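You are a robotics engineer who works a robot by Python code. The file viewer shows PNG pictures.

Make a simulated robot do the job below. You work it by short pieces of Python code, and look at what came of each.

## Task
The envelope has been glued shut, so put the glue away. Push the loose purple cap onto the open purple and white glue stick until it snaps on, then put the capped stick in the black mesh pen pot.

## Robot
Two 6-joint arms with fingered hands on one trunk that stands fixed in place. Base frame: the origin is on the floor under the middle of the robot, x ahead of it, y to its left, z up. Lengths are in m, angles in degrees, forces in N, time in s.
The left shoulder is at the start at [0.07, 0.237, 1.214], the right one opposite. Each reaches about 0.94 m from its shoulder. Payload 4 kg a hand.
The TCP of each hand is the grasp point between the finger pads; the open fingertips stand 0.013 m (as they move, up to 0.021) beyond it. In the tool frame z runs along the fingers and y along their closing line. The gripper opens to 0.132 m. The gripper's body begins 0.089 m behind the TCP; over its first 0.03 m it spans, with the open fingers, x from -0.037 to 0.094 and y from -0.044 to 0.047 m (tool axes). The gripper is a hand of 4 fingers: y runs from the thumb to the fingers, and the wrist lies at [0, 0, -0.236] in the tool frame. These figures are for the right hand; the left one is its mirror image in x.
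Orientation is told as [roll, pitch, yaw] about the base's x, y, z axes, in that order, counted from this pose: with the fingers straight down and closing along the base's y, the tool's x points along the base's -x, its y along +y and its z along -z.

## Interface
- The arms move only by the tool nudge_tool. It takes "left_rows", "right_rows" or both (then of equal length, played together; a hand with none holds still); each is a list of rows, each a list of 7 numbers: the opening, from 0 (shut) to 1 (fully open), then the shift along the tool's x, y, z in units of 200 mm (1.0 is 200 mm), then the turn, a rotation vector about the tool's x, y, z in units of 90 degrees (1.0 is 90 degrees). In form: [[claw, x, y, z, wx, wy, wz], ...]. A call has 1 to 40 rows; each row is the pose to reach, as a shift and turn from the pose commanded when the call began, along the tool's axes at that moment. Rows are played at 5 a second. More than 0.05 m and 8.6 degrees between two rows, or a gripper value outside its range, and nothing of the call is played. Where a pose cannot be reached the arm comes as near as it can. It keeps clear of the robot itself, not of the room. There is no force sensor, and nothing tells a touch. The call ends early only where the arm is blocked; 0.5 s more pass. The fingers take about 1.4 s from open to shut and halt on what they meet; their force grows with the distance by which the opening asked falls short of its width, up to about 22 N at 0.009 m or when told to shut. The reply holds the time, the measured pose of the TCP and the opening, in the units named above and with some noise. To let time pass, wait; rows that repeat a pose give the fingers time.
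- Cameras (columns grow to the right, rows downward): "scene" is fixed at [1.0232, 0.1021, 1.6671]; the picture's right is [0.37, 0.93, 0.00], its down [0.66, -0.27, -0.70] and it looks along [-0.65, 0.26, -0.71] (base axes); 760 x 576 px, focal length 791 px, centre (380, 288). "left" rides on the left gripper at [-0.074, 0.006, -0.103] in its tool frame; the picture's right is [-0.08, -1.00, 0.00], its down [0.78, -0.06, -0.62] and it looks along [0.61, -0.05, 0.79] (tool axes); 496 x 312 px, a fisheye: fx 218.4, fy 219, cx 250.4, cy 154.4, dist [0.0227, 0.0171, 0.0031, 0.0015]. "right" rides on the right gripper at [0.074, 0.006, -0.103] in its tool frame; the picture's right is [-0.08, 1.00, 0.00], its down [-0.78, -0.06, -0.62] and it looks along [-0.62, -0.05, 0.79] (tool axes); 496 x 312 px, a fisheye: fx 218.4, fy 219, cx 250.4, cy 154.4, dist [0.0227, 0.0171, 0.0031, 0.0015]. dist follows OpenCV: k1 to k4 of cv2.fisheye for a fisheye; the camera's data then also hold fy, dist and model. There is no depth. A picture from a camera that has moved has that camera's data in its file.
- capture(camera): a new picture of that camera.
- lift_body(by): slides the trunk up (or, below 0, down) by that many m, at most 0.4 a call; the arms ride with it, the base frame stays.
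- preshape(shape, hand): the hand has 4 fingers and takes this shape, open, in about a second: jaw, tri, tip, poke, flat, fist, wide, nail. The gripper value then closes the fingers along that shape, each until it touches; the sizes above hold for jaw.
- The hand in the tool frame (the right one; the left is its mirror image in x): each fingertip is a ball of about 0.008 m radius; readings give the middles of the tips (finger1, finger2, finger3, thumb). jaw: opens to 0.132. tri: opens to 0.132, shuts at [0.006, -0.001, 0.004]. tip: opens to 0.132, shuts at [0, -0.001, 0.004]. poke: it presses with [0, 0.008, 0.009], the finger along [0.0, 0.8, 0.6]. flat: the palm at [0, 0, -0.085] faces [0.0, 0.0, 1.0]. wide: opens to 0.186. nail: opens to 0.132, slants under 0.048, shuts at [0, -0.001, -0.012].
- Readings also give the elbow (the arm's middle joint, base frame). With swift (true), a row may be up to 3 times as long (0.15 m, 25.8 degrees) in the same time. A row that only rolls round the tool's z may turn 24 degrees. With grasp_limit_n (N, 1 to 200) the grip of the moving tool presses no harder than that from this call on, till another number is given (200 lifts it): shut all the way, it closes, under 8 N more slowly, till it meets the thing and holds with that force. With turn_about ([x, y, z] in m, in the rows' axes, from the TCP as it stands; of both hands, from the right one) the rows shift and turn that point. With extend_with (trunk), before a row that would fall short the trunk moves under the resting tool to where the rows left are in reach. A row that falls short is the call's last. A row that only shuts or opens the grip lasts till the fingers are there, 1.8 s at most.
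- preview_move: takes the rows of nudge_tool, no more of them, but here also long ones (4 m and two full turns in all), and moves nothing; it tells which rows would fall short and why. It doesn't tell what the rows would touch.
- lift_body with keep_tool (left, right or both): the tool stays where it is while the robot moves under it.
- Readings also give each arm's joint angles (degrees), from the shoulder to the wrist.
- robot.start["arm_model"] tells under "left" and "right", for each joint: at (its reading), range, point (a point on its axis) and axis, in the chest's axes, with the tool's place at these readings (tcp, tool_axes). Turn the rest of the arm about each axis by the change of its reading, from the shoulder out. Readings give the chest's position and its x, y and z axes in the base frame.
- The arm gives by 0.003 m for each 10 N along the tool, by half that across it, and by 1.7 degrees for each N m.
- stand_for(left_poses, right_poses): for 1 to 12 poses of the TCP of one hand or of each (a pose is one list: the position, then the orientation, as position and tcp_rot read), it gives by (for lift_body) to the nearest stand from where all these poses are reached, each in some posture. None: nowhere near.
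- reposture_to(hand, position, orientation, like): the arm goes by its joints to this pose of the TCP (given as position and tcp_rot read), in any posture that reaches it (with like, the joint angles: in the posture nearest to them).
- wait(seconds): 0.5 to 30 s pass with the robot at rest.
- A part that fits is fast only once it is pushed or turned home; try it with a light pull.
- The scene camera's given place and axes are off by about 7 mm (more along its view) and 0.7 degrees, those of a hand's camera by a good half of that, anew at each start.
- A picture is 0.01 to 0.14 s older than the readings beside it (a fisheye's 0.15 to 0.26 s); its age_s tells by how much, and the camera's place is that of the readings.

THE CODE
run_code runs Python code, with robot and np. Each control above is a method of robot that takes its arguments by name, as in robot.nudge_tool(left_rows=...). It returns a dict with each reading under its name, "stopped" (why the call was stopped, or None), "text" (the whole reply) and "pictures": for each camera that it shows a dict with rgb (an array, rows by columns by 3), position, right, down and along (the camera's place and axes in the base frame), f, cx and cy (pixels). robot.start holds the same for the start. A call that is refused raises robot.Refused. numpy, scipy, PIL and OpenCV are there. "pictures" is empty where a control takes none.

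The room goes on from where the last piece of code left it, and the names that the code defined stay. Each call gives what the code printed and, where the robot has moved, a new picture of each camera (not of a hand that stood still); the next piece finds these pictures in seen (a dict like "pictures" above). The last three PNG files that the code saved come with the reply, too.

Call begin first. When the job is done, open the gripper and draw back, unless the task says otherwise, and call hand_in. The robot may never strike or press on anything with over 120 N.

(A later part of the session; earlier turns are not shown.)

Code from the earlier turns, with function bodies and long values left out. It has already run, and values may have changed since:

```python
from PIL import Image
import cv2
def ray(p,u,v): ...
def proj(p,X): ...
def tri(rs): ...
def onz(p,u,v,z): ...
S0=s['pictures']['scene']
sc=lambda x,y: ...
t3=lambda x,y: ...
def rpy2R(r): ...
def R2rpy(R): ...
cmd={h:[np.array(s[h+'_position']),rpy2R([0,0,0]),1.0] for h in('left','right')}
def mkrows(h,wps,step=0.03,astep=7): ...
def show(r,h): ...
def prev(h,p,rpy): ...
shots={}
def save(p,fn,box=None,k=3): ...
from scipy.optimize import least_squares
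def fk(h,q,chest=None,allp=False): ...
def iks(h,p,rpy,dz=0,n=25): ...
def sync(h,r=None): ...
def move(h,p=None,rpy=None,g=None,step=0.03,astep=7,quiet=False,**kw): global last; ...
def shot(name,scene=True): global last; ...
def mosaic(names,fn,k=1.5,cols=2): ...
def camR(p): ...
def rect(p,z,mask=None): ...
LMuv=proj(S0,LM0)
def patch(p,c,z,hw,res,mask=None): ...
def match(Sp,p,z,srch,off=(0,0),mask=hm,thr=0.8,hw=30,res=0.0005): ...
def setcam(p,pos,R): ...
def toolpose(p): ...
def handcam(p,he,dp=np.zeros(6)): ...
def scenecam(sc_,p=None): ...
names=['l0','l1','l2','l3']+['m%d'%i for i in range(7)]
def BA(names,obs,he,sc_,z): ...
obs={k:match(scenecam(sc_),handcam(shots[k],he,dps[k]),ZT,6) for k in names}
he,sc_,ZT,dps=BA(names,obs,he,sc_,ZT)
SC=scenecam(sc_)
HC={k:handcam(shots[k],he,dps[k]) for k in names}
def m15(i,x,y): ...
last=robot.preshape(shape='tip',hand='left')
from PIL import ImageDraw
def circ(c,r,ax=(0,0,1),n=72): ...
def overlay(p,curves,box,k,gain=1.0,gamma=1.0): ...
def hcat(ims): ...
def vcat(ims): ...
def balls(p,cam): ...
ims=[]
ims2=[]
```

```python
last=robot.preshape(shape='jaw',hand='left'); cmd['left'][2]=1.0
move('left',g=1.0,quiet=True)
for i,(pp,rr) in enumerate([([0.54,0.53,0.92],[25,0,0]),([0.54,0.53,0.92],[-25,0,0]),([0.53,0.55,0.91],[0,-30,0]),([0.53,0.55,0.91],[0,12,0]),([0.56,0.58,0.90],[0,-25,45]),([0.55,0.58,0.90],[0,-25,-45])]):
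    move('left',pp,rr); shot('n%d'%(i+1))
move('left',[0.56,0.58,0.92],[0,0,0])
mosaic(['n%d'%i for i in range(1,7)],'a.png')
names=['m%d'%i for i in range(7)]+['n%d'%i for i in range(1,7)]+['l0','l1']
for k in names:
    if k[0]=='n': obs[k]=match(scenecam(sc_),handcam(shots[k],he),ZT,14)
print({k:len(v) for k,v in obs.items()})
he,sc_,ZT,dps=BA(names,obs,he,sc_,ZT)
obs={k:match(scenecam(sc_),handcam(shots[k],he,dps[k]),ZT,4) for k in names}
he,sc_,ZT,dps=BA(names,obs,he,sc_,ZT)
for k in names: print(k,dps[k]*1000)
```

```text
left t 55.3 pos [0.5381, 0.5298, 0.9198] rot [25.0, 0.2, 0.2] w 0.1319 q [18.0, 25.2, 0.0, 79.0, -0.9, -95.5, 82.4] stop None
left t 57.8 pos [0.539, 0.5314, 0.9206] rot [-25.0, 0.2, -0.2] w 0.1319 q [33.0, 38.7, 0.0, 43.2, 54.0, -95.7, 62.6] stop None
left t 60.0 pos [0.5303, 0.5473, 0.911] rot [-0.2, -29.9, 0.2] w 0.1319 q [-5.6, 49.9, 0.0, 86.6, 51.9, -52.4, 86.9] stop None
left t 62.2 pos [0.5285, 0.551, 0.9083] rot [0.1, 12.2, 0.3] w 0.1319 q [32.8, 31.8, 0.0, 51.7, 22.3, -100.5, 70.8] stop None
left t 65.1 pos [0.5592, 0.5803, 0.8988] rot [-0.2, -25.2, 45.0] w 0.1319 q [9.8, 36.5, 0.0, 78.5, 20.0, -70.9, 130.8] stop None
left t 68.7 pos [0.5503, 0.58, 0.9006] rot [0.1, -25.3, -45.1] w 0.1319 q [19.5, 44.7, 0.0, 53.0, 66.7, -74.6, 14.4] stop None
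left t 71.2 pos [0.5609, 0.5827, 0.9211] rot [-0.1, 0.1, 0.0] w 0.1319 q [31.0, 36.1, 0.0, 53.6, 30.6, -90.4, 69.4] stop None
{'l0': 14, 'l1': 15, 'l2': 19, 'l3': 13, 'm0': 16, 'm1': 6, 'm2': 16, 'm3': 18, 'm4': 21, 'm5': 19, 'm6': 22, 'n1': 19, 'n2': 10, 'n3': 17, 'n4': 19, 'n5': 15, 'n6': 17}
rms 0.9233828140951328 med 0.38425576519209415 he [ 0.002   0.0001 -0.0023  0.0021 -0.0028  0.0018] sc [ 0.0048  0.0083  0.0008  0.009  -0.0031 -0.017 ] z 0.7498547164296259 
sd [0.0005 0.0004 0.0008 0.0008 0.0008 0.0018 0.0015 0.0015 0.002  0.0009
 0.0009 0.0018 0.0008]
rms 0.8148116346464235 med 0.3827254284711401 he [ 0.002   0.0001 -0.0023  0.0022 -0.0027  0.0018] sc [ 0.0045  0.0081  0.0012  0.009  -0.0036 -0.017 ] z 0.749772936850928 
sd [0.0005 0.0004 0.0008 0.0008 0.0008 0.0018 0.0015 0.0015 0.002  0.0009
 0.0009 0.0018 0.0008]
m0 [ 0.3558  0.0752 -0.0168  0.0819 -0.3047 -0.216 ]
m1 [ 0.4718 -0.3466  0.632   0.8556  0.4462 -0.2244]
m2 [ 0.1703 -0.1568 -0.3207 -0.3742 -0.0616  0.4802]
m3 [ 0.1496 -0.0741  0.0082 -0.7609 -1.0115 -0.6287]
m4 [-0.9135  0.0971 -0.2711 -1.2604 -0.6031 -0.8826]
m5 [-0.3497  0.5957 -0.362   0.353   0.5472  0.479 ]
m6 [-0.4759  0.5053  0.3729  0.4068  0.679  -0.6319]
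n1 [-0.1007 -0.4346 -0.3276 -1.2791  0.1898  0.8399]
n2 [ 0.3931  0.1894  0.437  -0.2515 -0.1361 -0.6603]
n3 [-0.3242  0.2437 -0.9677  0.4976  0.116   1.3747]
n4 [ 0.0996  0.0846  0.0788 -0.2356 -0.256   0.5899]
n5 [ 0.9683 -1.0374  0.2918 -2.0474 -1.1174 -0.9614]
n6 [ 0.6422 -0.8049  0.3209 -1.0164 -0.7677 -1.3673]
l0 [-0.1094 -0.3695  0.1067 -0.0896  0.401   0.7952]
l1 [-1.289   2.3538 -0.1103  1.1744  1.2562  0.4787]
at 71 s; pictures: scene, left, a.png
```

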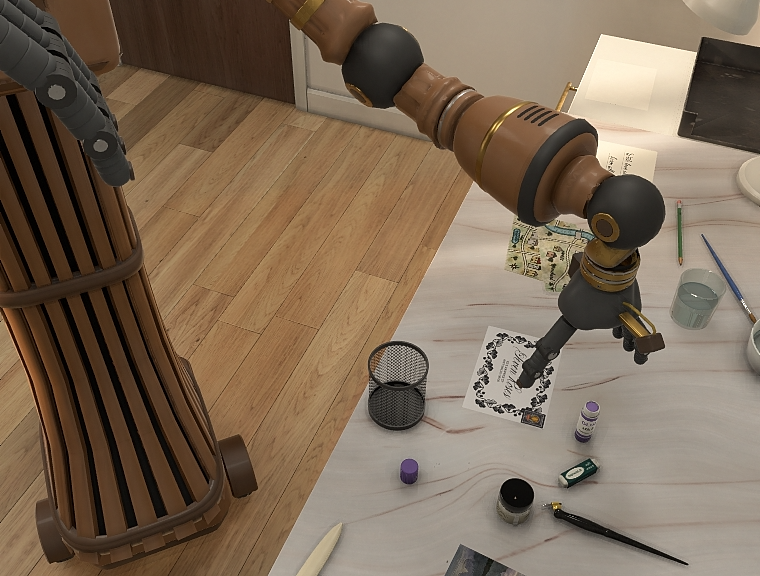

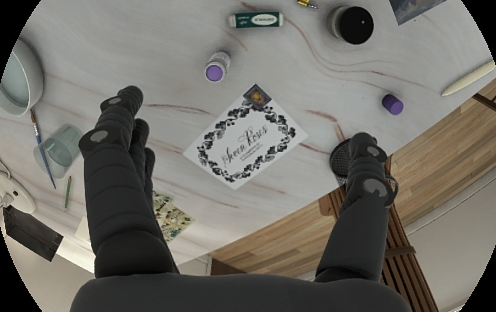

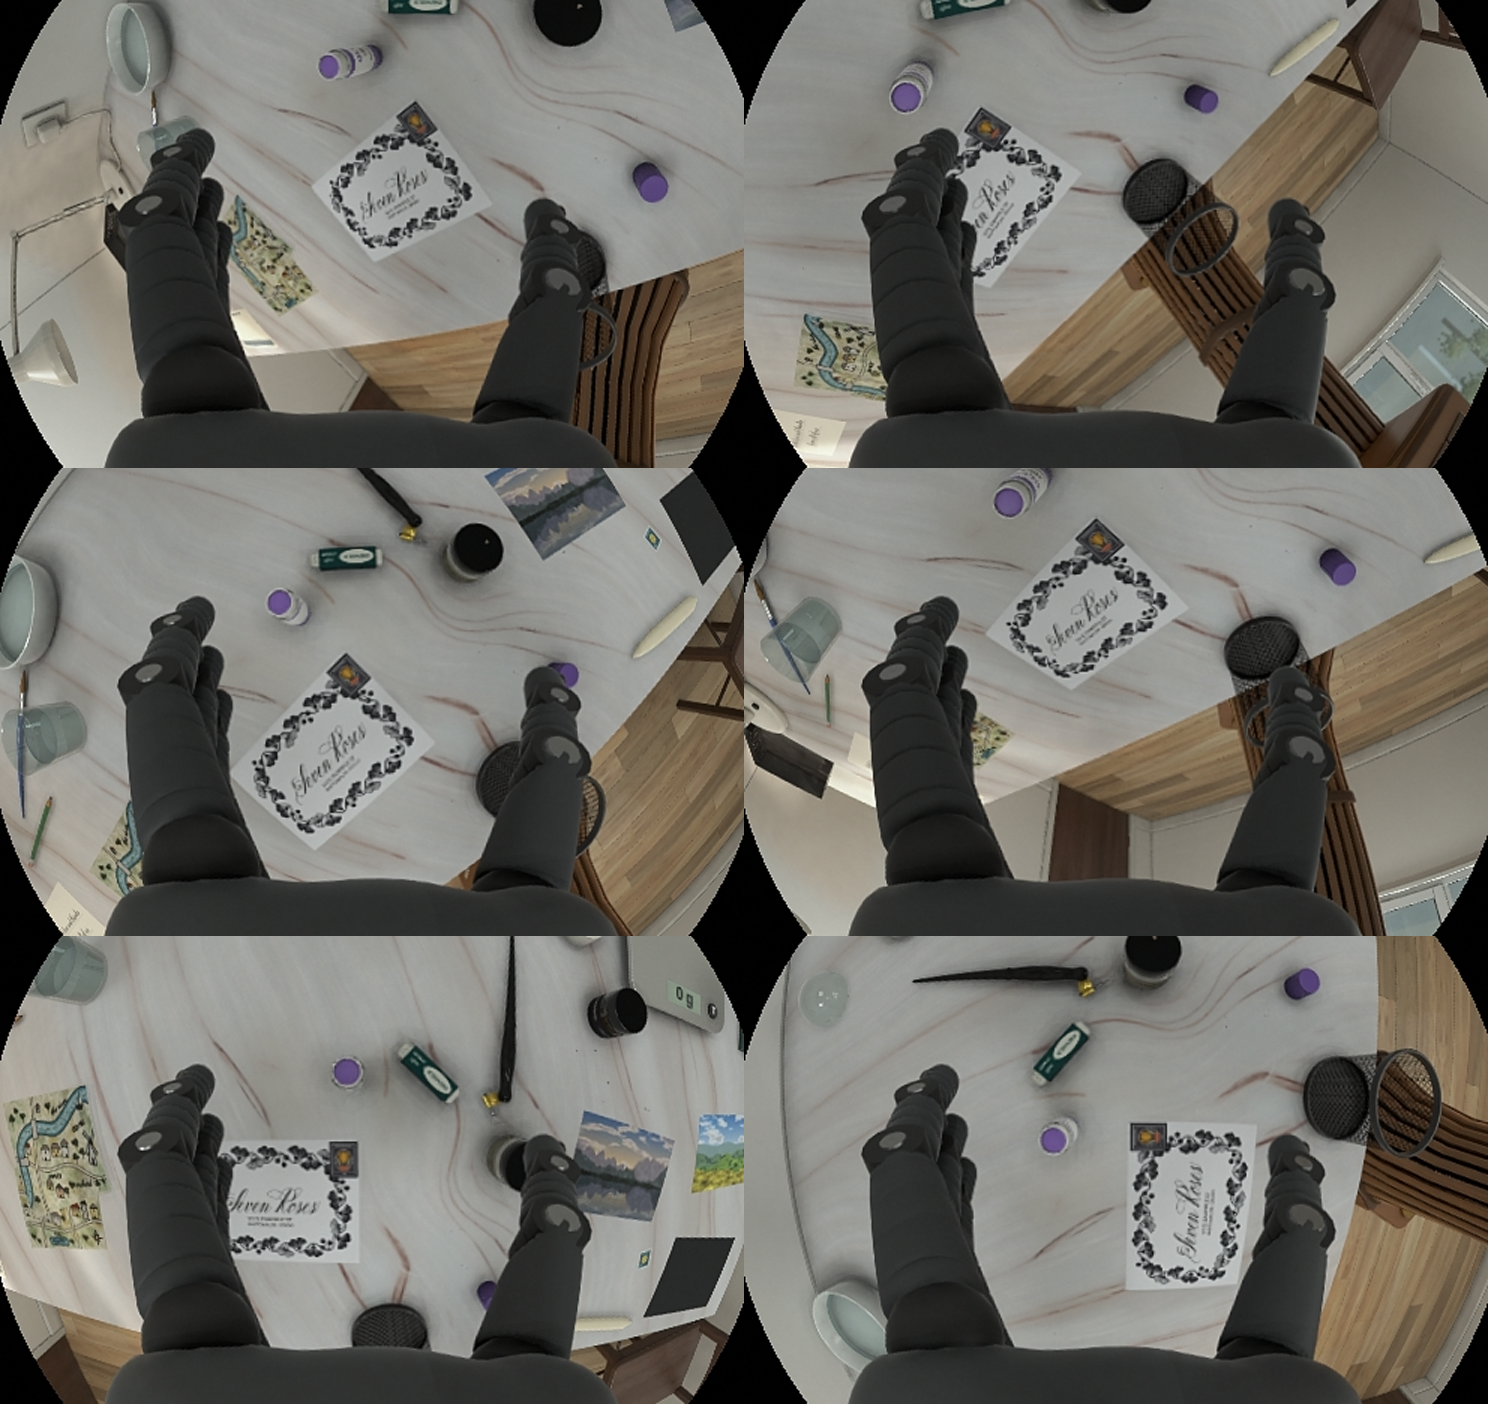

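```python
from scipy import ndimage as ni
SC=scenecam(sc_); HC={k:handcam(shots[k],he,dps[k]) for k in names}
LMW=np.array([onz(SC,*uv,ZT) for uv in LMuv])
def purp(p):
    a=p['rgb'].astype(np.float32); return (a[...,2]-a[...,1])/(a.mean(2)+10)
def disc_on_plane(p,c,z,hw=0.013,res=0.0002):
    a=np.arange(-hw,hw,res); px,py=np.meshgrid(c[0]+a,c[1]+a,indexing='ij')
    uv=proj(p,np.stack([px,py,px*0+z],-1)).astype(np.float32)
    v=cv2.remap(purp(p),uv[...,0],uv[...,1],cv2.INTER_CUBIC); n=len(a)//2
    th=np.median(v[n-15:n+15,n-15:n+15])*0.5
    lab,_=ni.label(ni.binary_opening(v>th,iterations=6)); m=lab==lab[n,n]
    return np.array([px[m].mean(),py[m].mean(),z]),np.sqrt(m.sum()/np.pi)*res
rs=[]
for k in ['m0','m1','m3','m4','m5','m6','n1','n2','n3','n4','n5','n6','S']:
    p=SC if k=='S' else HC[k]
    c,r=disc_on_plane(p,[0.573,0.615],0.818); print(k,c,round(r,4)); d=c-p['position']; rs.append((p['position'],d/np.linalg.norm(d)))
ST,res_=tri(rs); print(ST,res_)
def silh(p,c,r,h,ax=np.array([0,0,1.])):
    return proj(p,np.vstack([circ(c,r,ax,48),circ(c+h*ax,r,ax,48)]))
def contour(p,uv0,th=None,rad=22,k=4):
    x0,y0=int(uv0[0])-rad,int(uv0[1])-rad
    v=cv2.resize(np.pad(purp(p),60,mode='edge')[y0+60:y0+60+2*rad,x0+60:x0+60+2*rad],None,fx=k,fy=k,interpolation=cv2.INTER_CUBIC)
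    th=th or 0.45*np.median(v[rad*k-6:rad*k+6,rad*k-6:rad*k+6]); lab,_=ni.label(v>th); m=(lab==lab[rad*k,rad*k]).astype(np.uint8)
    C=max(cv2.findContours(m,cv2.RETR_EXTERNAL,cv2.CHAIN_APPROX_NONE)[0],key=len)[:,0,:]
    return (C+.5)/k-.5+[x0,y0]
def hulld(P,pts):
    from scipy.spatial import ConvexHull
    E=ConvexHull(P).equations; return (pts@E[:,:2].T+E[:,2]).max(1)
cs=[(p,contour(p,proj(p,[0.538,0.368,0.763]))[::3]) for p in [HC[k] for k in['m0','m1','m2','m5','m6','n1','n2','n4','n6']]+[SC]]
r=least_squares(lambda x:np.concatenate([hulld(silh(p,x[:3],x[3],x[4]),C) for p,C in cs]),[0.538,0.368,0.75,0.012,0.025],x_scale=0.001,loss='soft_l1',f_scale=.5); print('cap',r.x,np.std(r.fun)); CAP=r.x
cv=[circ(ST,0.0085),circ(ST,0.010),(circ(ST-[0,0,0.014],0.0115),(0,255,0)),(circ([*ST[:2],0.75],0.0115),(0,0,255))]
ims=[]
for p in [HC['m1'],HC['m3'],HC['n1'],HC['n4'],HC['n5'],SC]:
    u=proj(p,[*ST[:2],0.79]).astype(int); ims.append(overlay(p,cv,(u[0]-32,u[1]-32,u[0]+32,u[1]+32),8,gain=1.3))
vcat([hcat(ims[:3]),hcat(ims[3:])]).save('a.png')
```

```text
m0 [0.5712 0.6158 0.818 ] 0.0076
m1 [0.5712 0.6159 0.818 ] 0.0076
m3 [0.5719 0.6161 0.818 ] 0.007
m4 [0.5717 0.6157 0.818 ] 0.0076
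m5 [0.5715 0.6155 0.818 ] 0.0081
m6 [0.5719 0.6154 0.818 ] 0.008
n1 [0.5714 0.6157 0.818 ] 0.0077
n2 [0.5714 0.6157 0.818 ] 0.0081
n3 [0.5715 0.6156 0.818 ] 0.0079
n4 [0.5715 0.6154 0.818 ] 0.0081
n5 [0.5717 0.6159 0.818 ] 0.0079
n6 [0.5716 0.6157 0.818 ] 0.0079
S [0.5713 0.6157 0.818 ] 0.0077
[0.5716 0.6155 0.8185] [0.0003, 0.0003, 0.0003, 0.0002, 0.0001, 0.0004, 0.0002, 0.0002, 0.0001, 0.0002, 0.0004, 0.0001, 0.0001]
cap [0.5372 0.3685 0.7509 0.0108 0.0251] 0.3998131245544905
at 71 s; pictures: a.png
```

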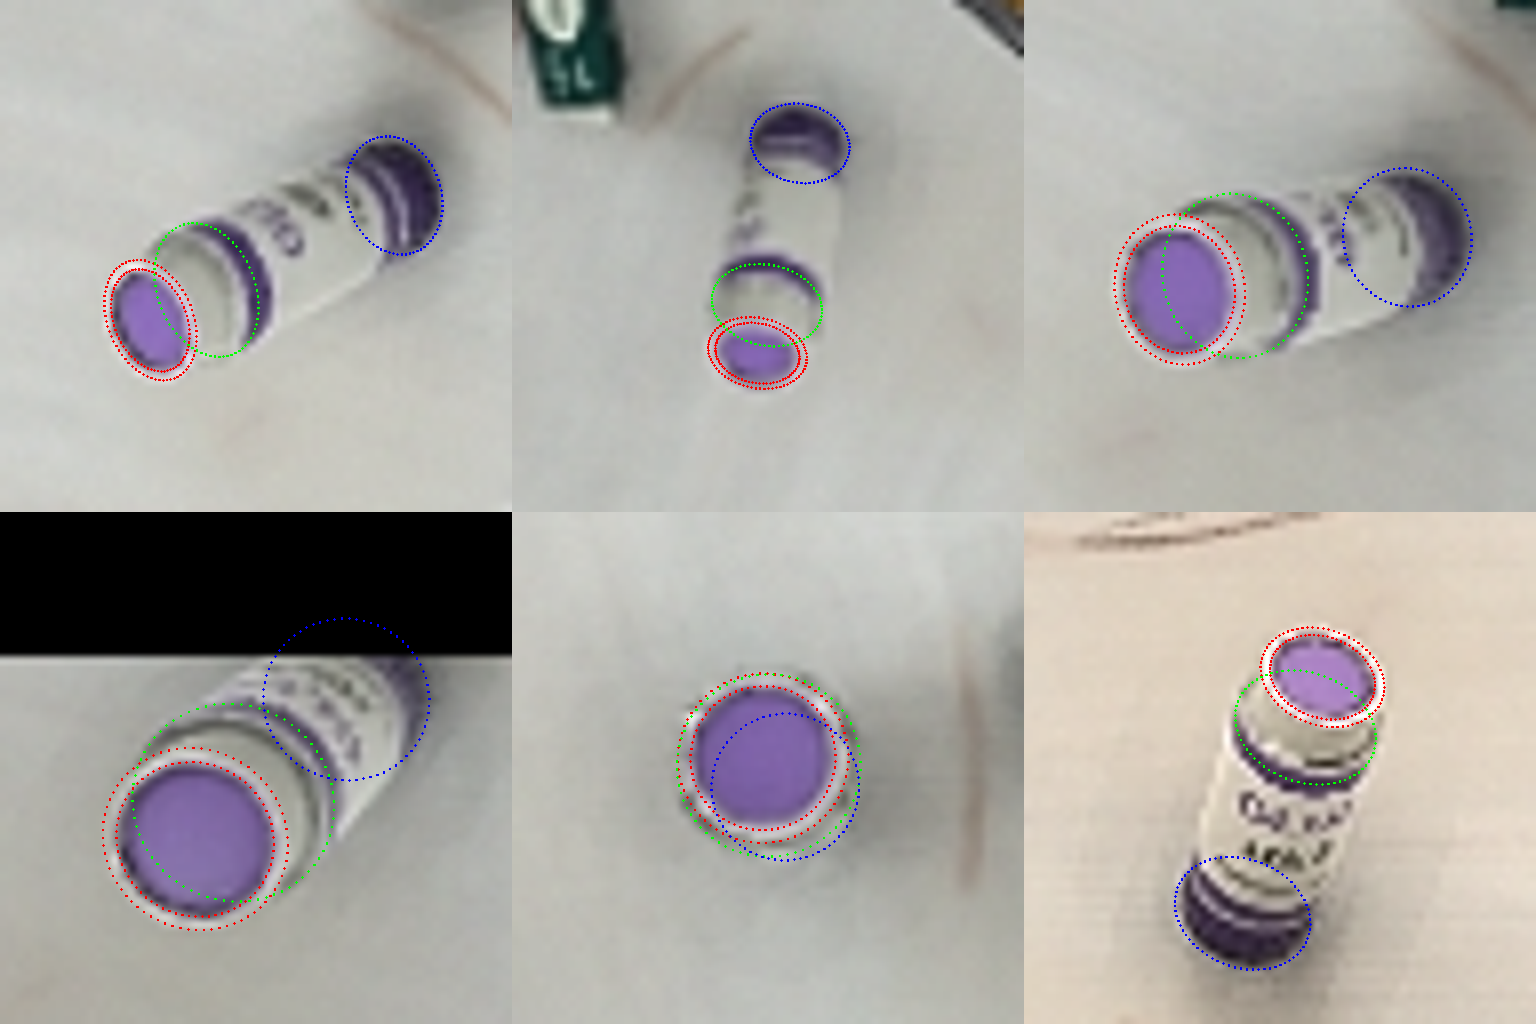

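```python
move('left',[0.5302,0.3695,0.92],[0,0,0])
last=robot.preshape(shape='tri',hand='left'); cmd['left'][2]=1.0
move('left',g=0.36)
move('left',[0.5302,0.3695,0.81],step=0.02)
p=shot('c1'); c=handcam(p,he)
capc=[circ([*CAP[:2],0.75],0.011),circ([*CAP[:2],0.7755],0.011)]
hcat([overlay(c,capc,(150,40,350,200),4,gamma=.7),overlay(scenecam(sc_,p['scene']),capc,(350,390,470,500),6)]).save('a.png')
```

```text
left t 73.3 pos [0.5317, 0.369, 0.9192] rot [0.1, 0.0, -0.1] w 0.1319 q [15.9, 19.6, 0.0, 88.6, 19.4, -104.5, 89.4] stop None
left t 76.5 pos [0.5316, 0.3716, 0.919] rot [-0.1, 0.0, 0.0] w 0.0456 q [16.0, 19.6, 0.0, 88.5, 19.5, -104.6, 89.3] stop None
left t 78.2 pos [0.5312, 0.3683, 0.8101] rot [-0.2, 0.1, 0.0] w 0.0469 q [15.4, 15.5, 0.0, 71.8, 15.0, -88.0, 85.1] stop None
at 79 s; pictures: scene, left, a.png
```

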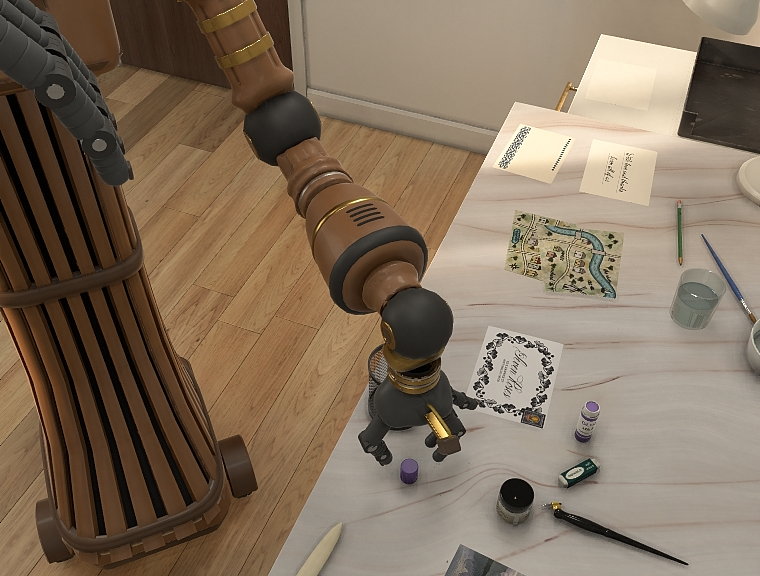

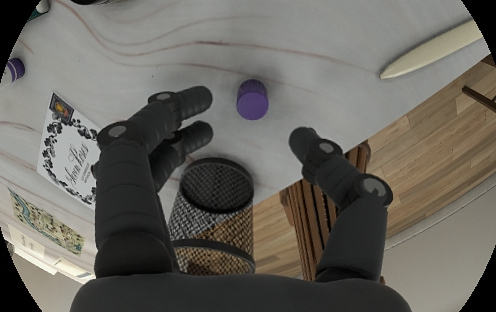

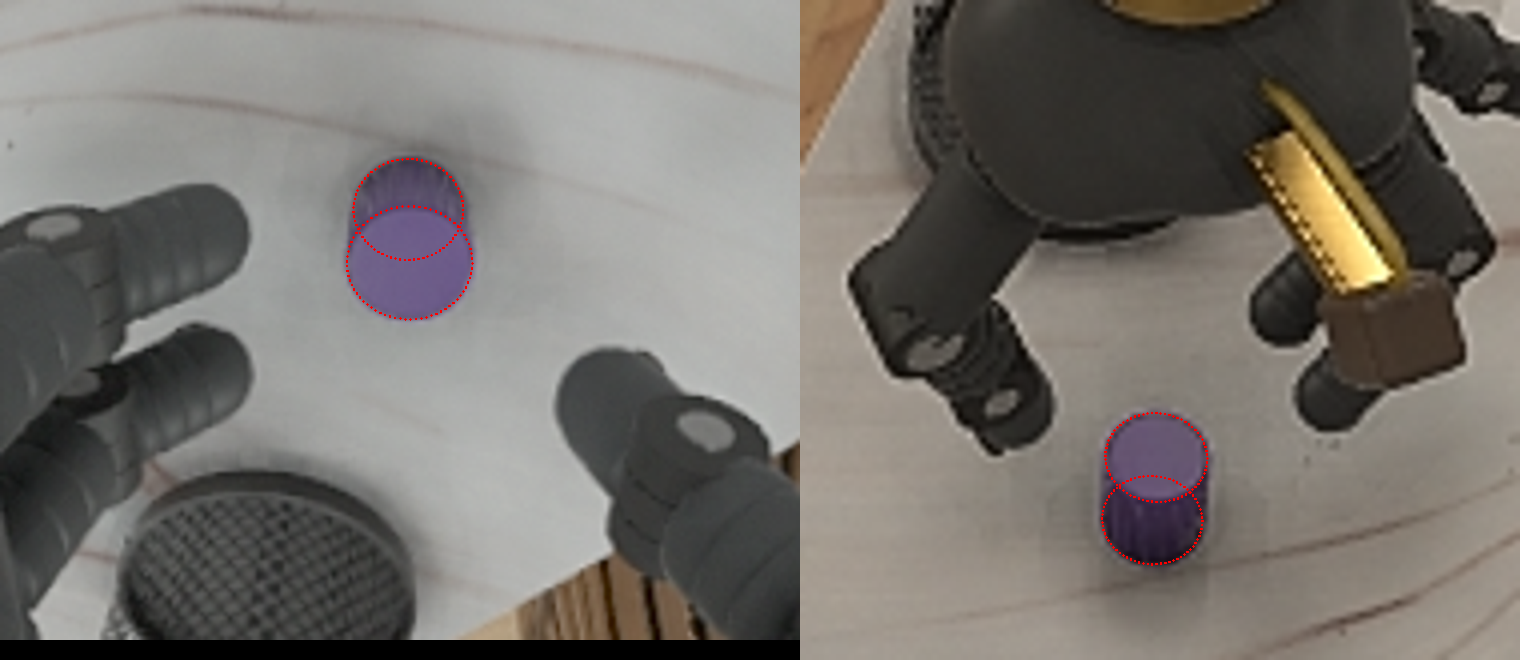

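```python
move('left',[0.5302,0.3692,0.7705],step=0.008)
move('left',g=0.24,grasp_limit_n=5)
p=shot('c2'); c=handcam(p,he); print(last['left_fingertips'])
A=hcat([overlay(c,capc,(170,60,330,200),5,gamma=.7),overlay(scenecam(sc_,p['scene']),capc,(360,420,460,510),7)])
move('left',g=0.0,grasp_limit_n=5)
p=shot('c3'); c=handcam(p,he); print(last['left_fingertips'])
B=hcat([overlay(c,capc,(170,60,330,200),5,gamma=.7),overlay(scenecam(sc_,p['scene']),capc,(360,420,460,510),7)])
vcat([A,B]).save('a.png')
```

```text
left t 80.8 pos [0.5308, 0.3694, 0.7705] rot [0.0, 0.0, -0.3] w 0.0469 q [17.0, 14.3, 0.0, 63.3, 13.9, -81.0, 83.4] stop None
left t 82.9 pos [0.5303, 0.3702, 0.7719] rot [0.0, 0.0, -0.3] w 0.0325 q [16.8, 14.4, 0.0, 63.5, 14.0, -81.1, 83.4] stop None
[[-0.0231, 0.0245, 0.0052], [-0.0007, 0.0242, 0.0048], [0.0231, 0.1017, -0.0115], [-0.0002, -0.0254, 0.0037]]
left t 84.7 pos [0.5312, 0.3701, 0.7718] rot [0.0, 0.0, -0.2] w 0.0126 q [16.7, 14.4, 0.0, 63.7, 14.0, -81.1, 83.5] stop None
[[-0.0231, 0.012, 0.0047], [0.0001, 0.0161, 0.0051], [0.0235, 0.0926, -0.004], [0.0002, -0.0153, 0.003]]
at 85 s; pictures: scene, left, a.png
```

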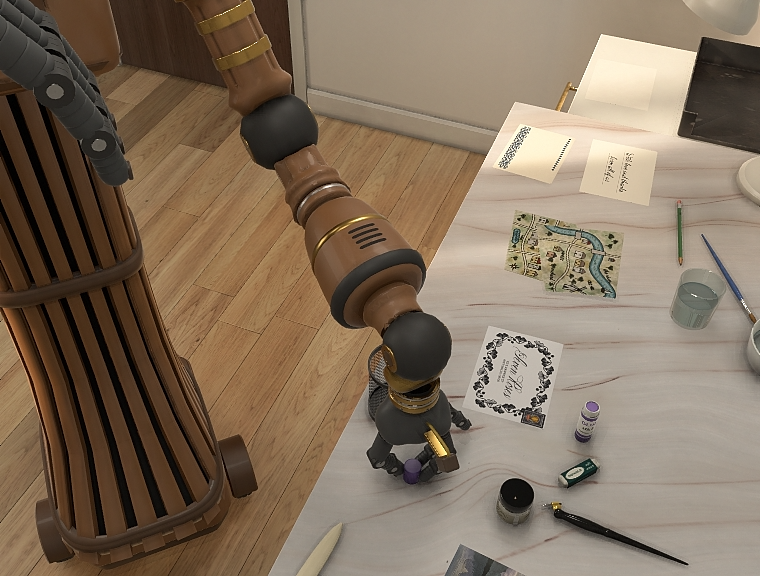

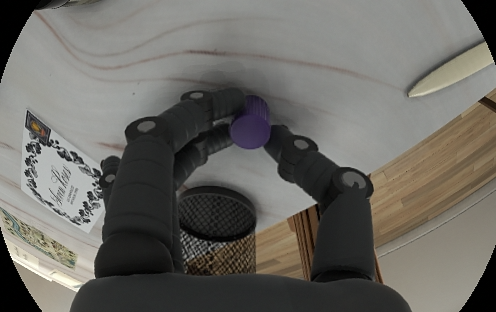

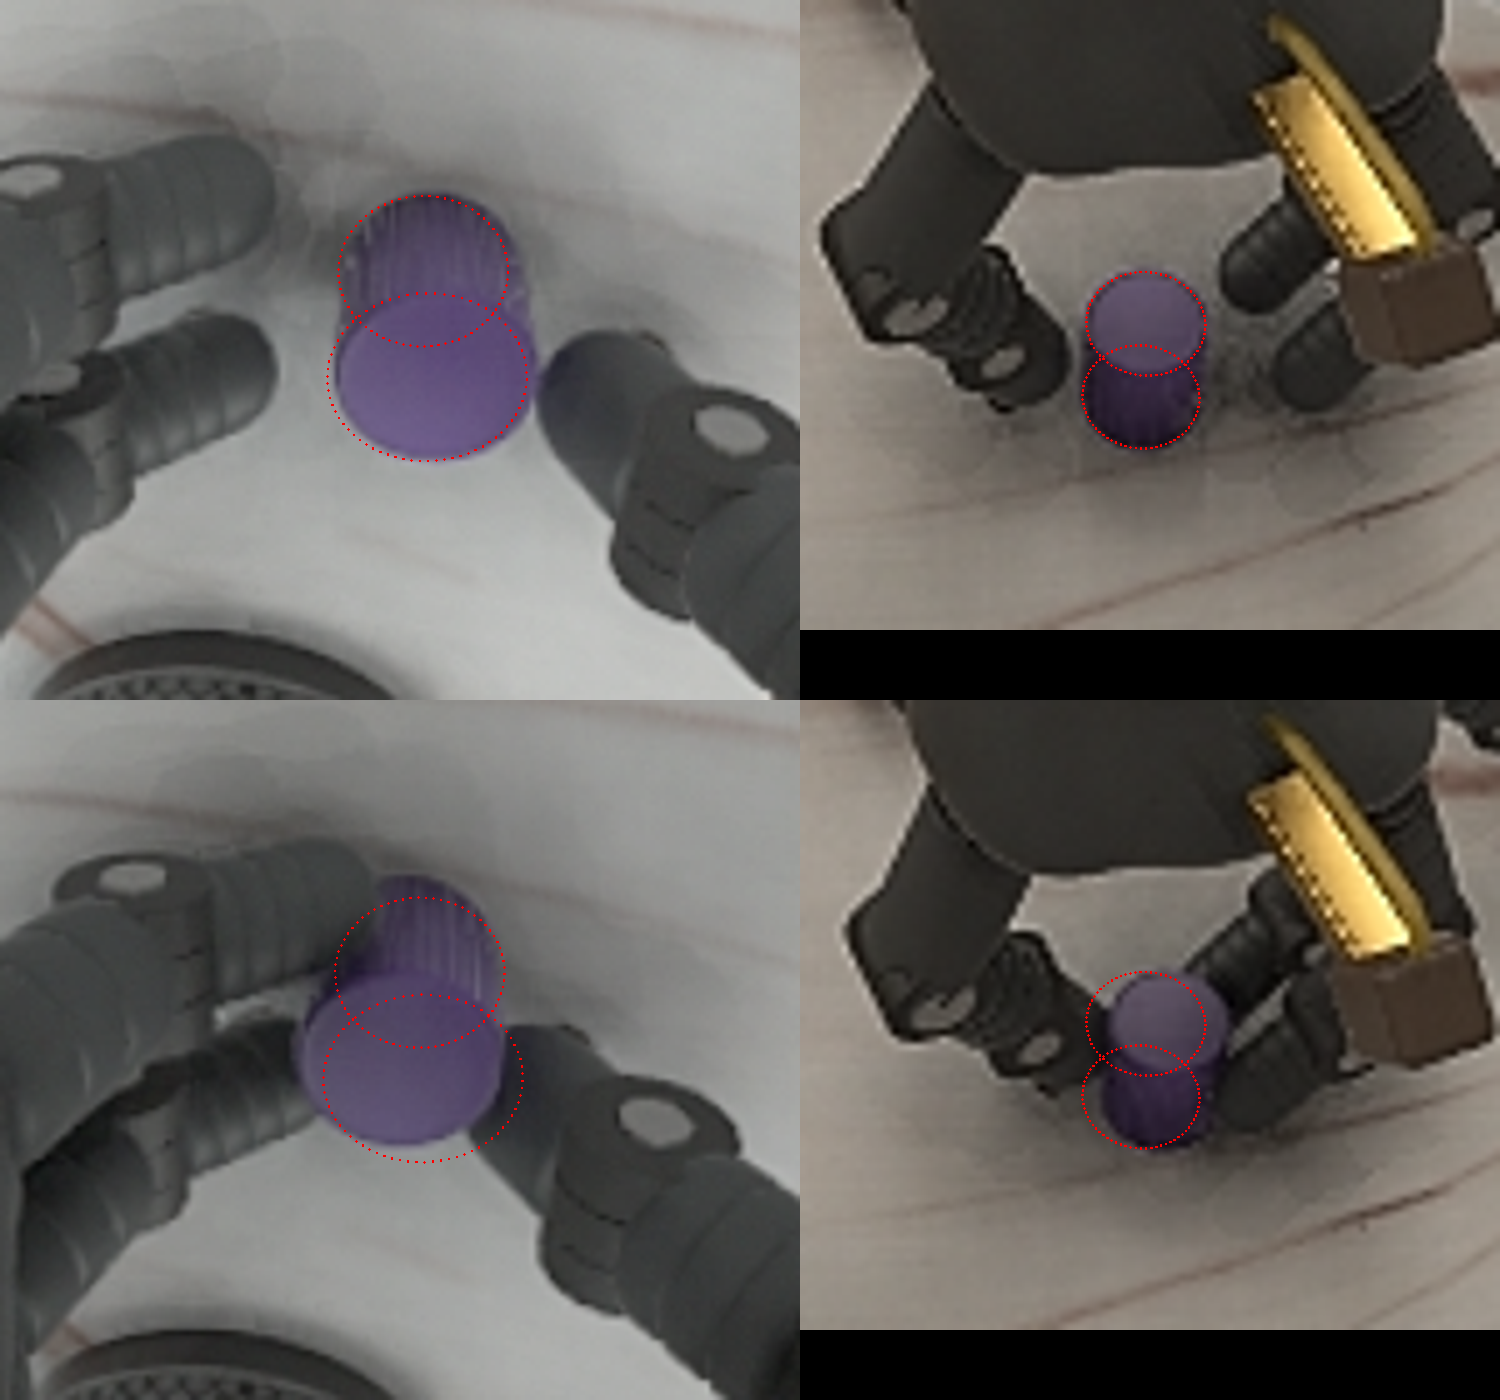

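```python
move('left',g=0.0,grasp_limit_n=9)
p=shot('c4'); print(last['left_fingertips'])
move('left',[0.5302,0.3692,0.80],step=0.008)
move('left',[0.5302,0.3692,0.90],step=0.02)
p=shot('c5'); print(last['left_fingertips'])
def capcurves(p,ct,ax=np.array([0,0,-1.]),dp=np.zeros(6)):
    t,R=toolpose(p); t=t+dp[:3]; b=t+R@ct; a=R@ax
    return [circ(b,0.0112,a),circ(b+a*0.0255,0.0112,a)]
def views(p,cv,X,kh=5,ks=9):
    c=handcam(p,he); S=scenecam(sc_,p['scene']); u=proj(S,X).astype(int)
    return hcat([overlay(c,cv,(175,45,325,175),kh,gamma=.7),overlay(S,cv,(u[0]-40,u[1]-36,u[0]+40,u[1]+36),ks,gamma=.8)])
ct=np.array([-0.010,0.001,0.0215])
vcat([views(shots[n],capcurves(shots[n],ct),shots[n]['cmd'][0]+[0.01,0,-0.01]) for n in('c4','c5')]).save('a.png')
```

```text
left t 86.4 pos [0.529, 0.3723, 0.7716] rot [0.0, 0.0, -0.3] w 0.0119 q [16.6, 14.5, 0.0, 63.7, 14.1, -81.1, 83.4] stop None
[[-0.0231, 0.012, 0.0047], [0.0001, 0.0161, 0.0051], [0.023, 0.0779, 0.0042], [-0.0001, -0.015, 0.0041]]
left t 89.0 pos [0.5316, 0.3703, 0.8002] rot [0.0, 0.1, -0.2] w 0.0119 q [15.6, 15.2, 0.0, 69.9, 14.7, -86.2, 84.7] stop None
left t 91.2 pos [0.5327, 0.367, 0.9006] rot [0.0, 0.1, -0.3] w 0.0 q [15.6, 18.5, 0.0, 86.3, 18.2, -102.1, 88.6] stop None
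[[-0.0224, -0.0024, 0.0023], [-0.0001, 0.0081, 0.0051], [0.0235, 0.0874, 0.0], [-0.0008, -0.0047, 0.0028]]
at 92 s; pictures: scene, left, a.png
```

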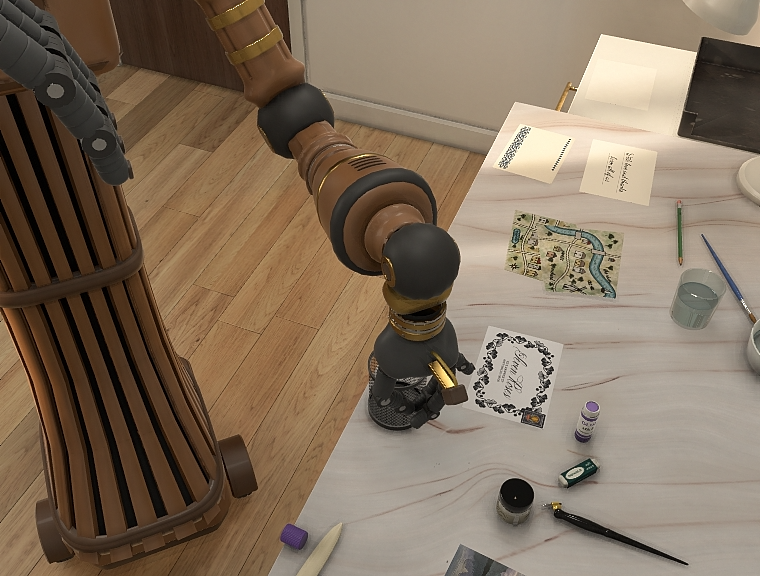

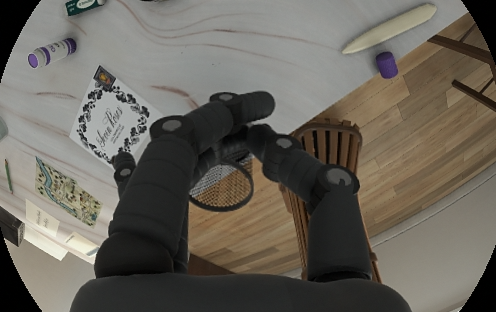

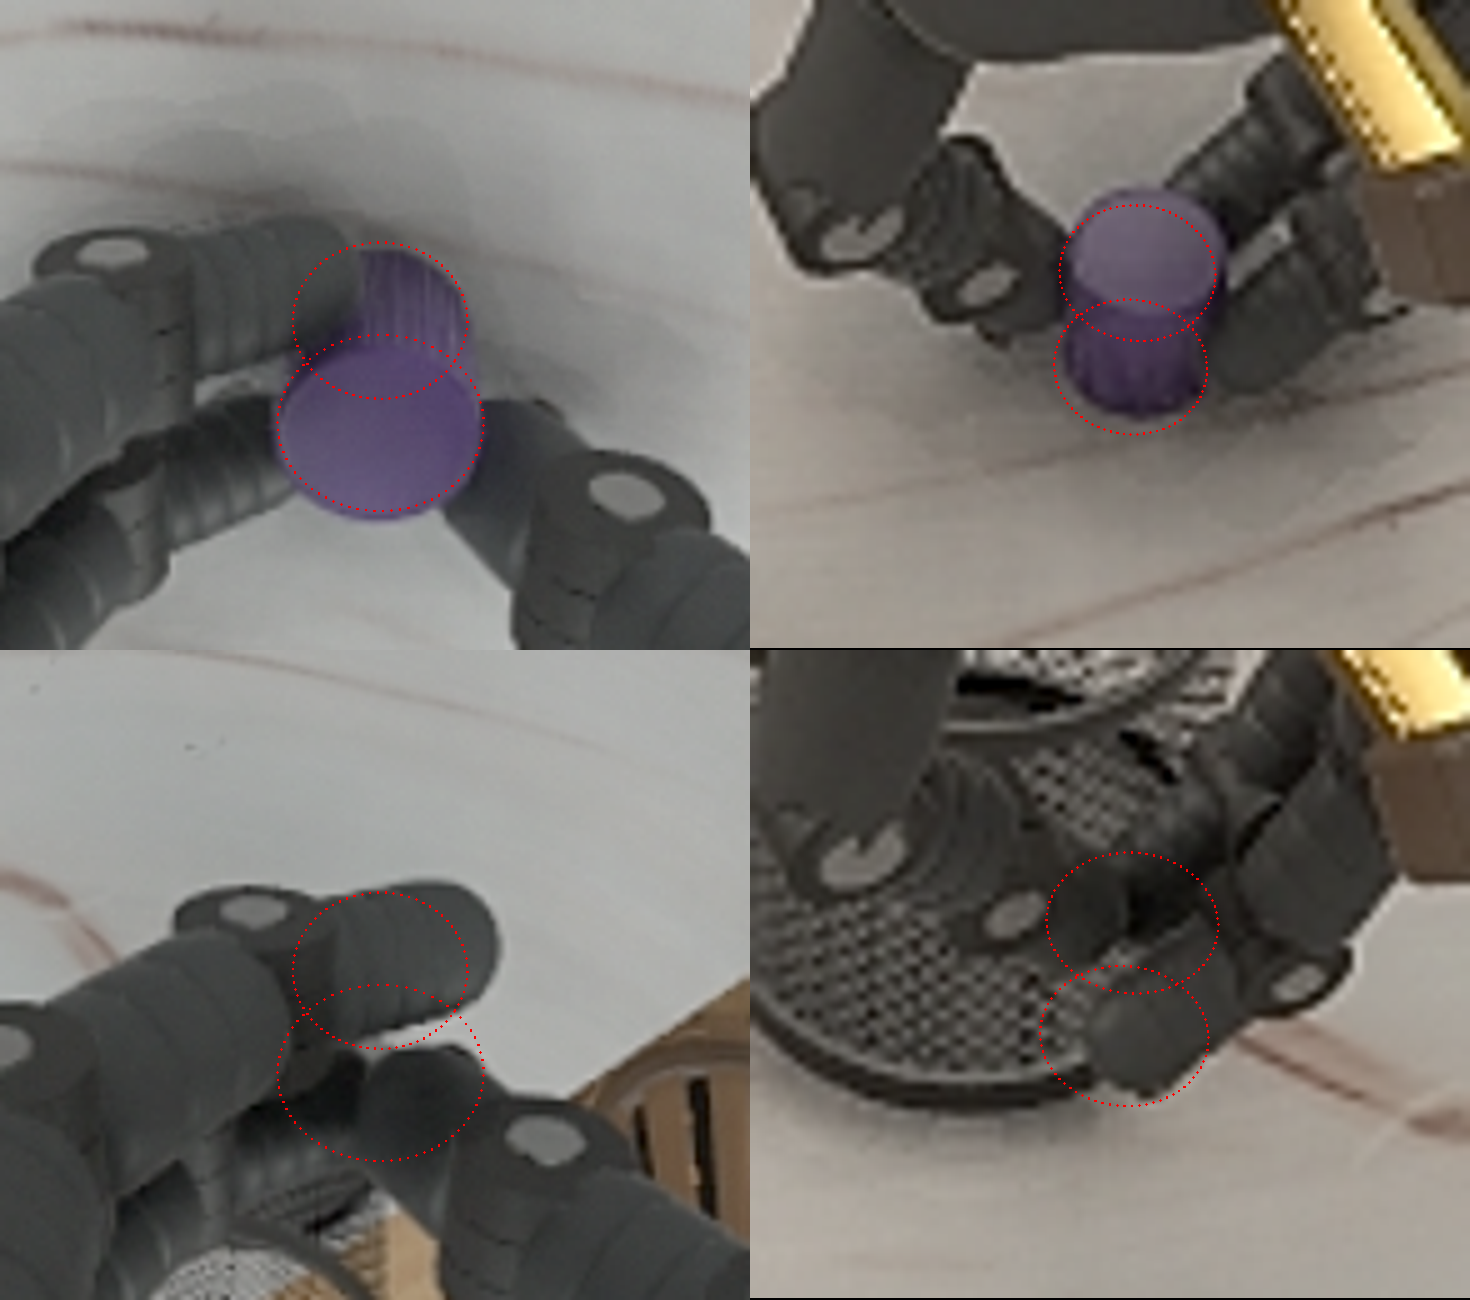

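```python
last=robot.preshape(shape='jaw',hand='left'); cmd['left'][2]=1.0
move('left',g=1.0,quiet=True)
p=shot('d0')
print(onz(SC,293,536,0.761))
move('left',[0.58,0.26,0.90],[0,0,0]); p=shot('d1')
save(p,'a.png'); save(p['scene'],'b.png',(250,490,370,576),10)
```

```text
[0.5644 0.2005 0.761 ]
left t 96.7 pos [0.5808, 0.2581, 0.9013] rot [0.0, 0.0, -0.3] w 0.1316 q [23.2, 2.6, 0.0, 78.7, 2.5, -101.9, 89.3] stop None
at 97 s; pictures: scene, left, a.png, b.png
```

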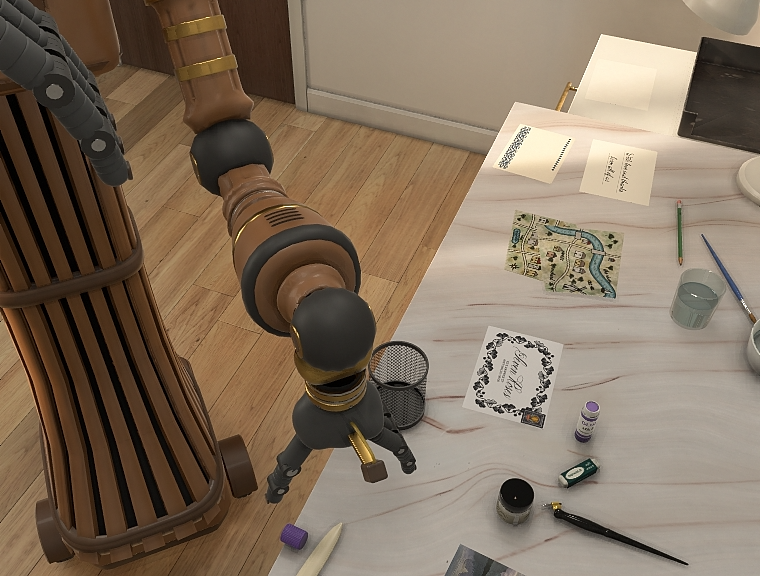

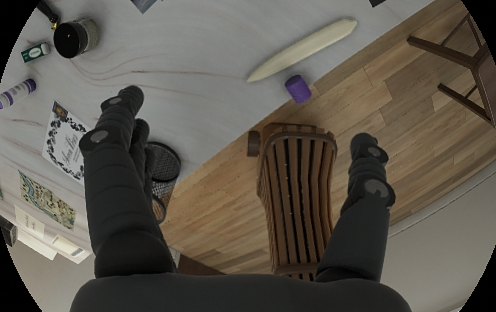

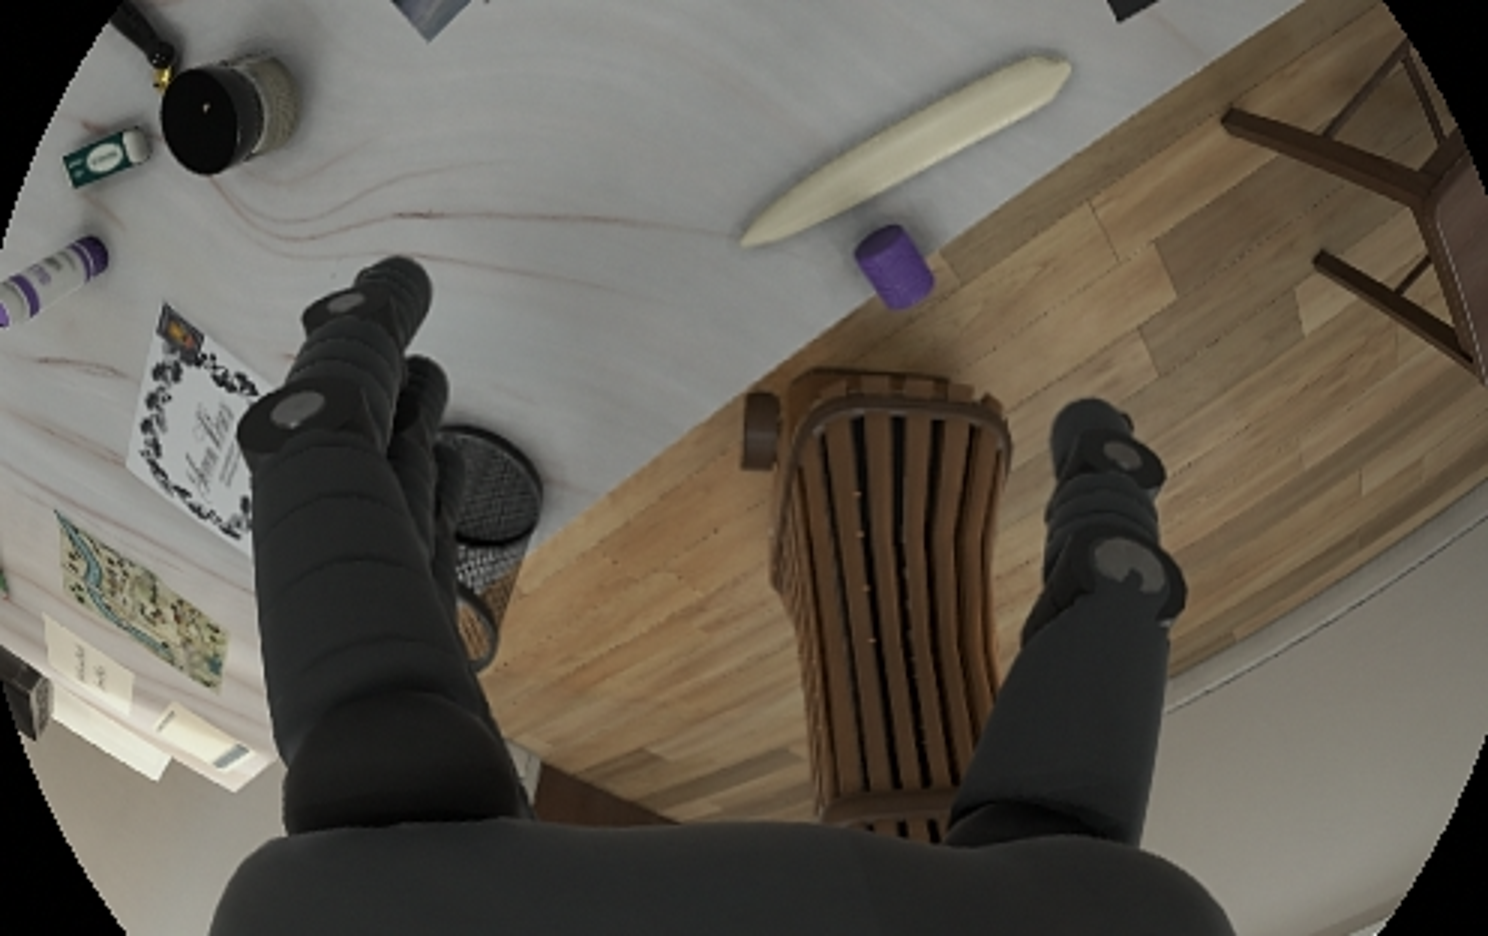

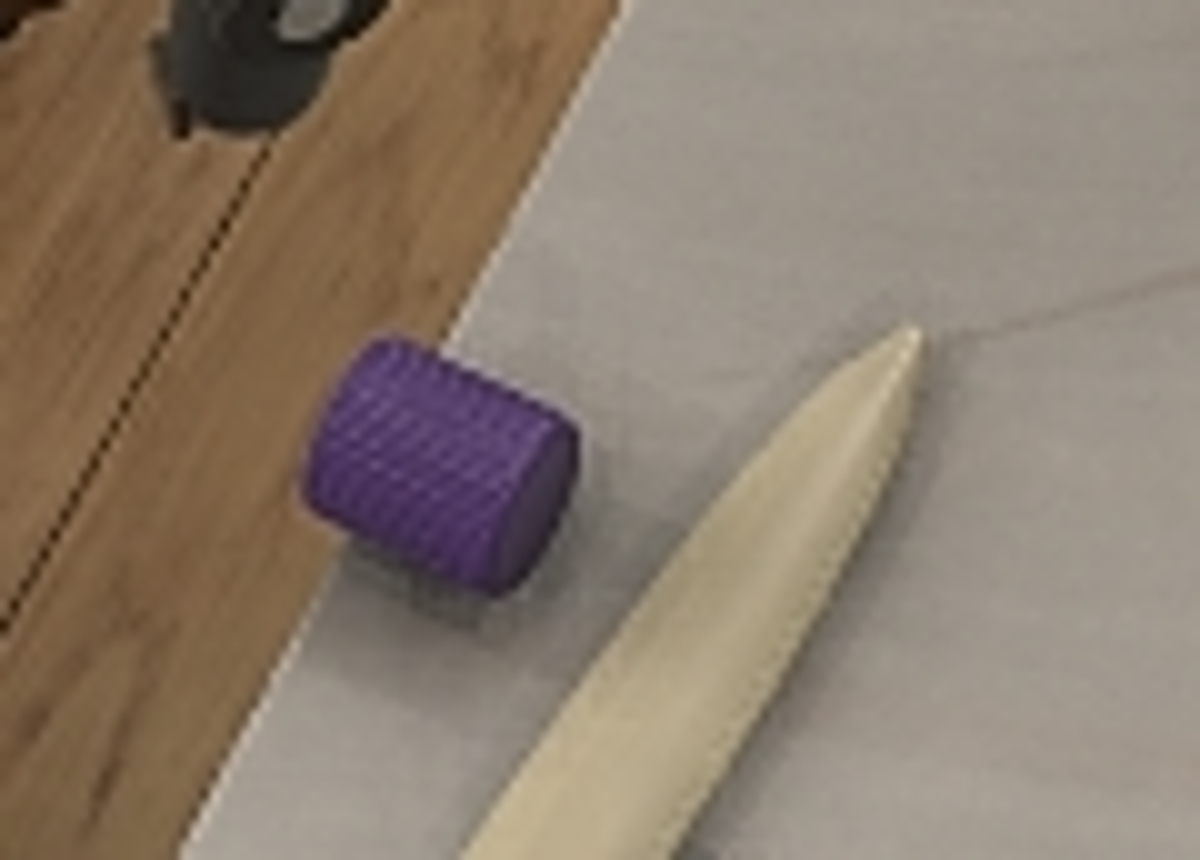

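```python
move('left',[0.565,0.20,0.86],[0,0,45]); shot('d2')
move('left',[0.565,0.20,0.83],[0,20,45]); shot('d3')
move('left',[0.53,0.17,0.86],[0,-35,45]); shot('d4')
ims=[]
for k in('d2','d3','d4'):
    c=handcam(shots[k],he); u=proj(c,[0.5644,0.2005,0.761]).astype(int); ims.append(overlay(c,[],(u[0]-45,u[1]-45,u[0]+45,u[1]+45),6,gamma=.7))
hcat(ims).save('a.png'); mosaic(['d2','d3','d4'],'b.png')
```

```text
left t 99.9 pos [0.5661, 0.1997, 0.8589] rot [0.1, 0.3, 45.2] w 0.1316 q [20.4, -4.4, 0.0, 75.7, -4.0, -96.4, 136.2] stop None
left t 101.6 pos [0.5643, 0.2002, 0.8309] rot [0.3, 20.1, 45.0] w 0.1316 q [32.4, 1.8, 0.0, 50.1, 15.3, -97.2, 133.8] stop None
left t 104.4 pos [0.5467, 0.1842, 0.845] rot [-0.2, -6.5, 44.8] w 0.1316 q [13.7, -9.2, 0.0, 81.6, -13.6, -90.8, 136.0] stop None
  NOTE ["left hand out of reach, approached as far as the arm can: row 5 (row 5: the arm would meet the robot's body; short by 0.008 m and 8.0 degrees)"]
Traceback (most recent call last):
  File "code21", line 3, in <module>
    move('left',[0.53,0.17,0.86],[0,-35,45]); shot('d4')
    ~~~~^^^^^^^^^^^^^^^^^^^^^^^^^^^^^^^^^^^^
  File "code9", line 13, in move
    sync(h,r); raise RuntimeError('short or stopped: '+str(r['stopped']))
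               ^^^^^^^^^^^^^^^^^^^^^^^^^^^^^^^^^^^^^^^^^^^^^^^^^^^^^^^^^^
RuntimeError: short or stopped: None
at 104 s; pictures: scene, left
```

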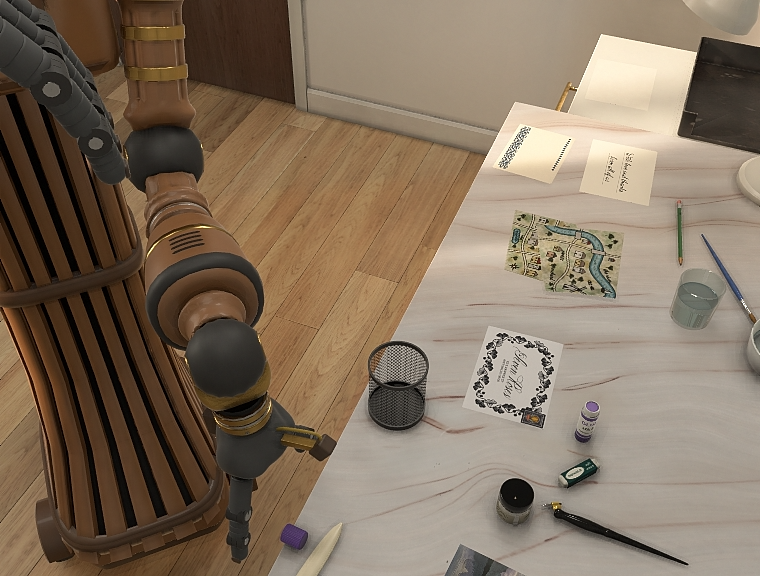

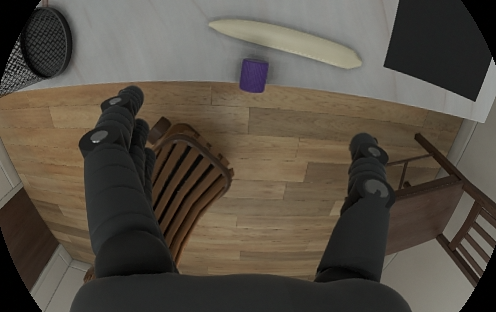

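```python
shot('d4'); 
def silh2(p,x):
    a=np.array([np.cos(x[3]),np.sin(x[3]),0]); return silh(p,x[:3]-a*x[5]/2,x[4],x[5],a)
cams=[handcam(shots[k],he) for k in('d1','d2','d3','d4')]+[scenecam(sc_,shots['d4']['scene'])]
cs=[(p,contour(p,proj(p,[0.5644,0.2005,0.761]),rad=34)[::3]) for p in cams]
r=least_squares(lambda x:np.concatenate([hulld(silh2(p,x),C) for p,C in cs]),[0.5644,0.2005,0.761,0.78,0.011,0.025],x_scale=[.001,.001,.001,.05,.001,.001],loss='soft_l1',f_scale=.5); print(r.x,np.degrees(r.x[3]),np.std(r.fun)); CL=r.x
a=np.array([np.cos(CL[3]),np.sin(CL[3]),0]); cv=[circ(CL[:3]+a*sg*CL[5]/2,CL[4],a,30) for sg in(1,-1)]
ims=[]
for c in cams:
    u=proj(c,CL[:3]).astype(int); ims.append(overlay(c,cv,(u[0]-36,u[1]-36,u[0]+36,u[1]+36),7,gamma=.7))
vcat([hcat(ims[:3]),hcat(ims[3:])]).save('a.png')
print('edge',onz(cams[3],180,81,.75),onz(cams[3],300,87,.75),'folder',onz(cams[3],250,42,.752),onz(cams[3],290,54,.752),onz(cams[3],209,22,.752))
```

```text
[0.5643 0.1998 0.7612 0.711  0.0112 0.0245] 40.7374638412334 0.6732535203148236
edge [0.5067 0.2422 0.75  ] [0.5906 0.1599 0.75  ] folder [0.5811 0.2238 0.752 ] [0.6022 0.1921 0.752 ] [0.5663 0.2622 0.752 ]
at 105 s; pictures: scene, a.png
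```

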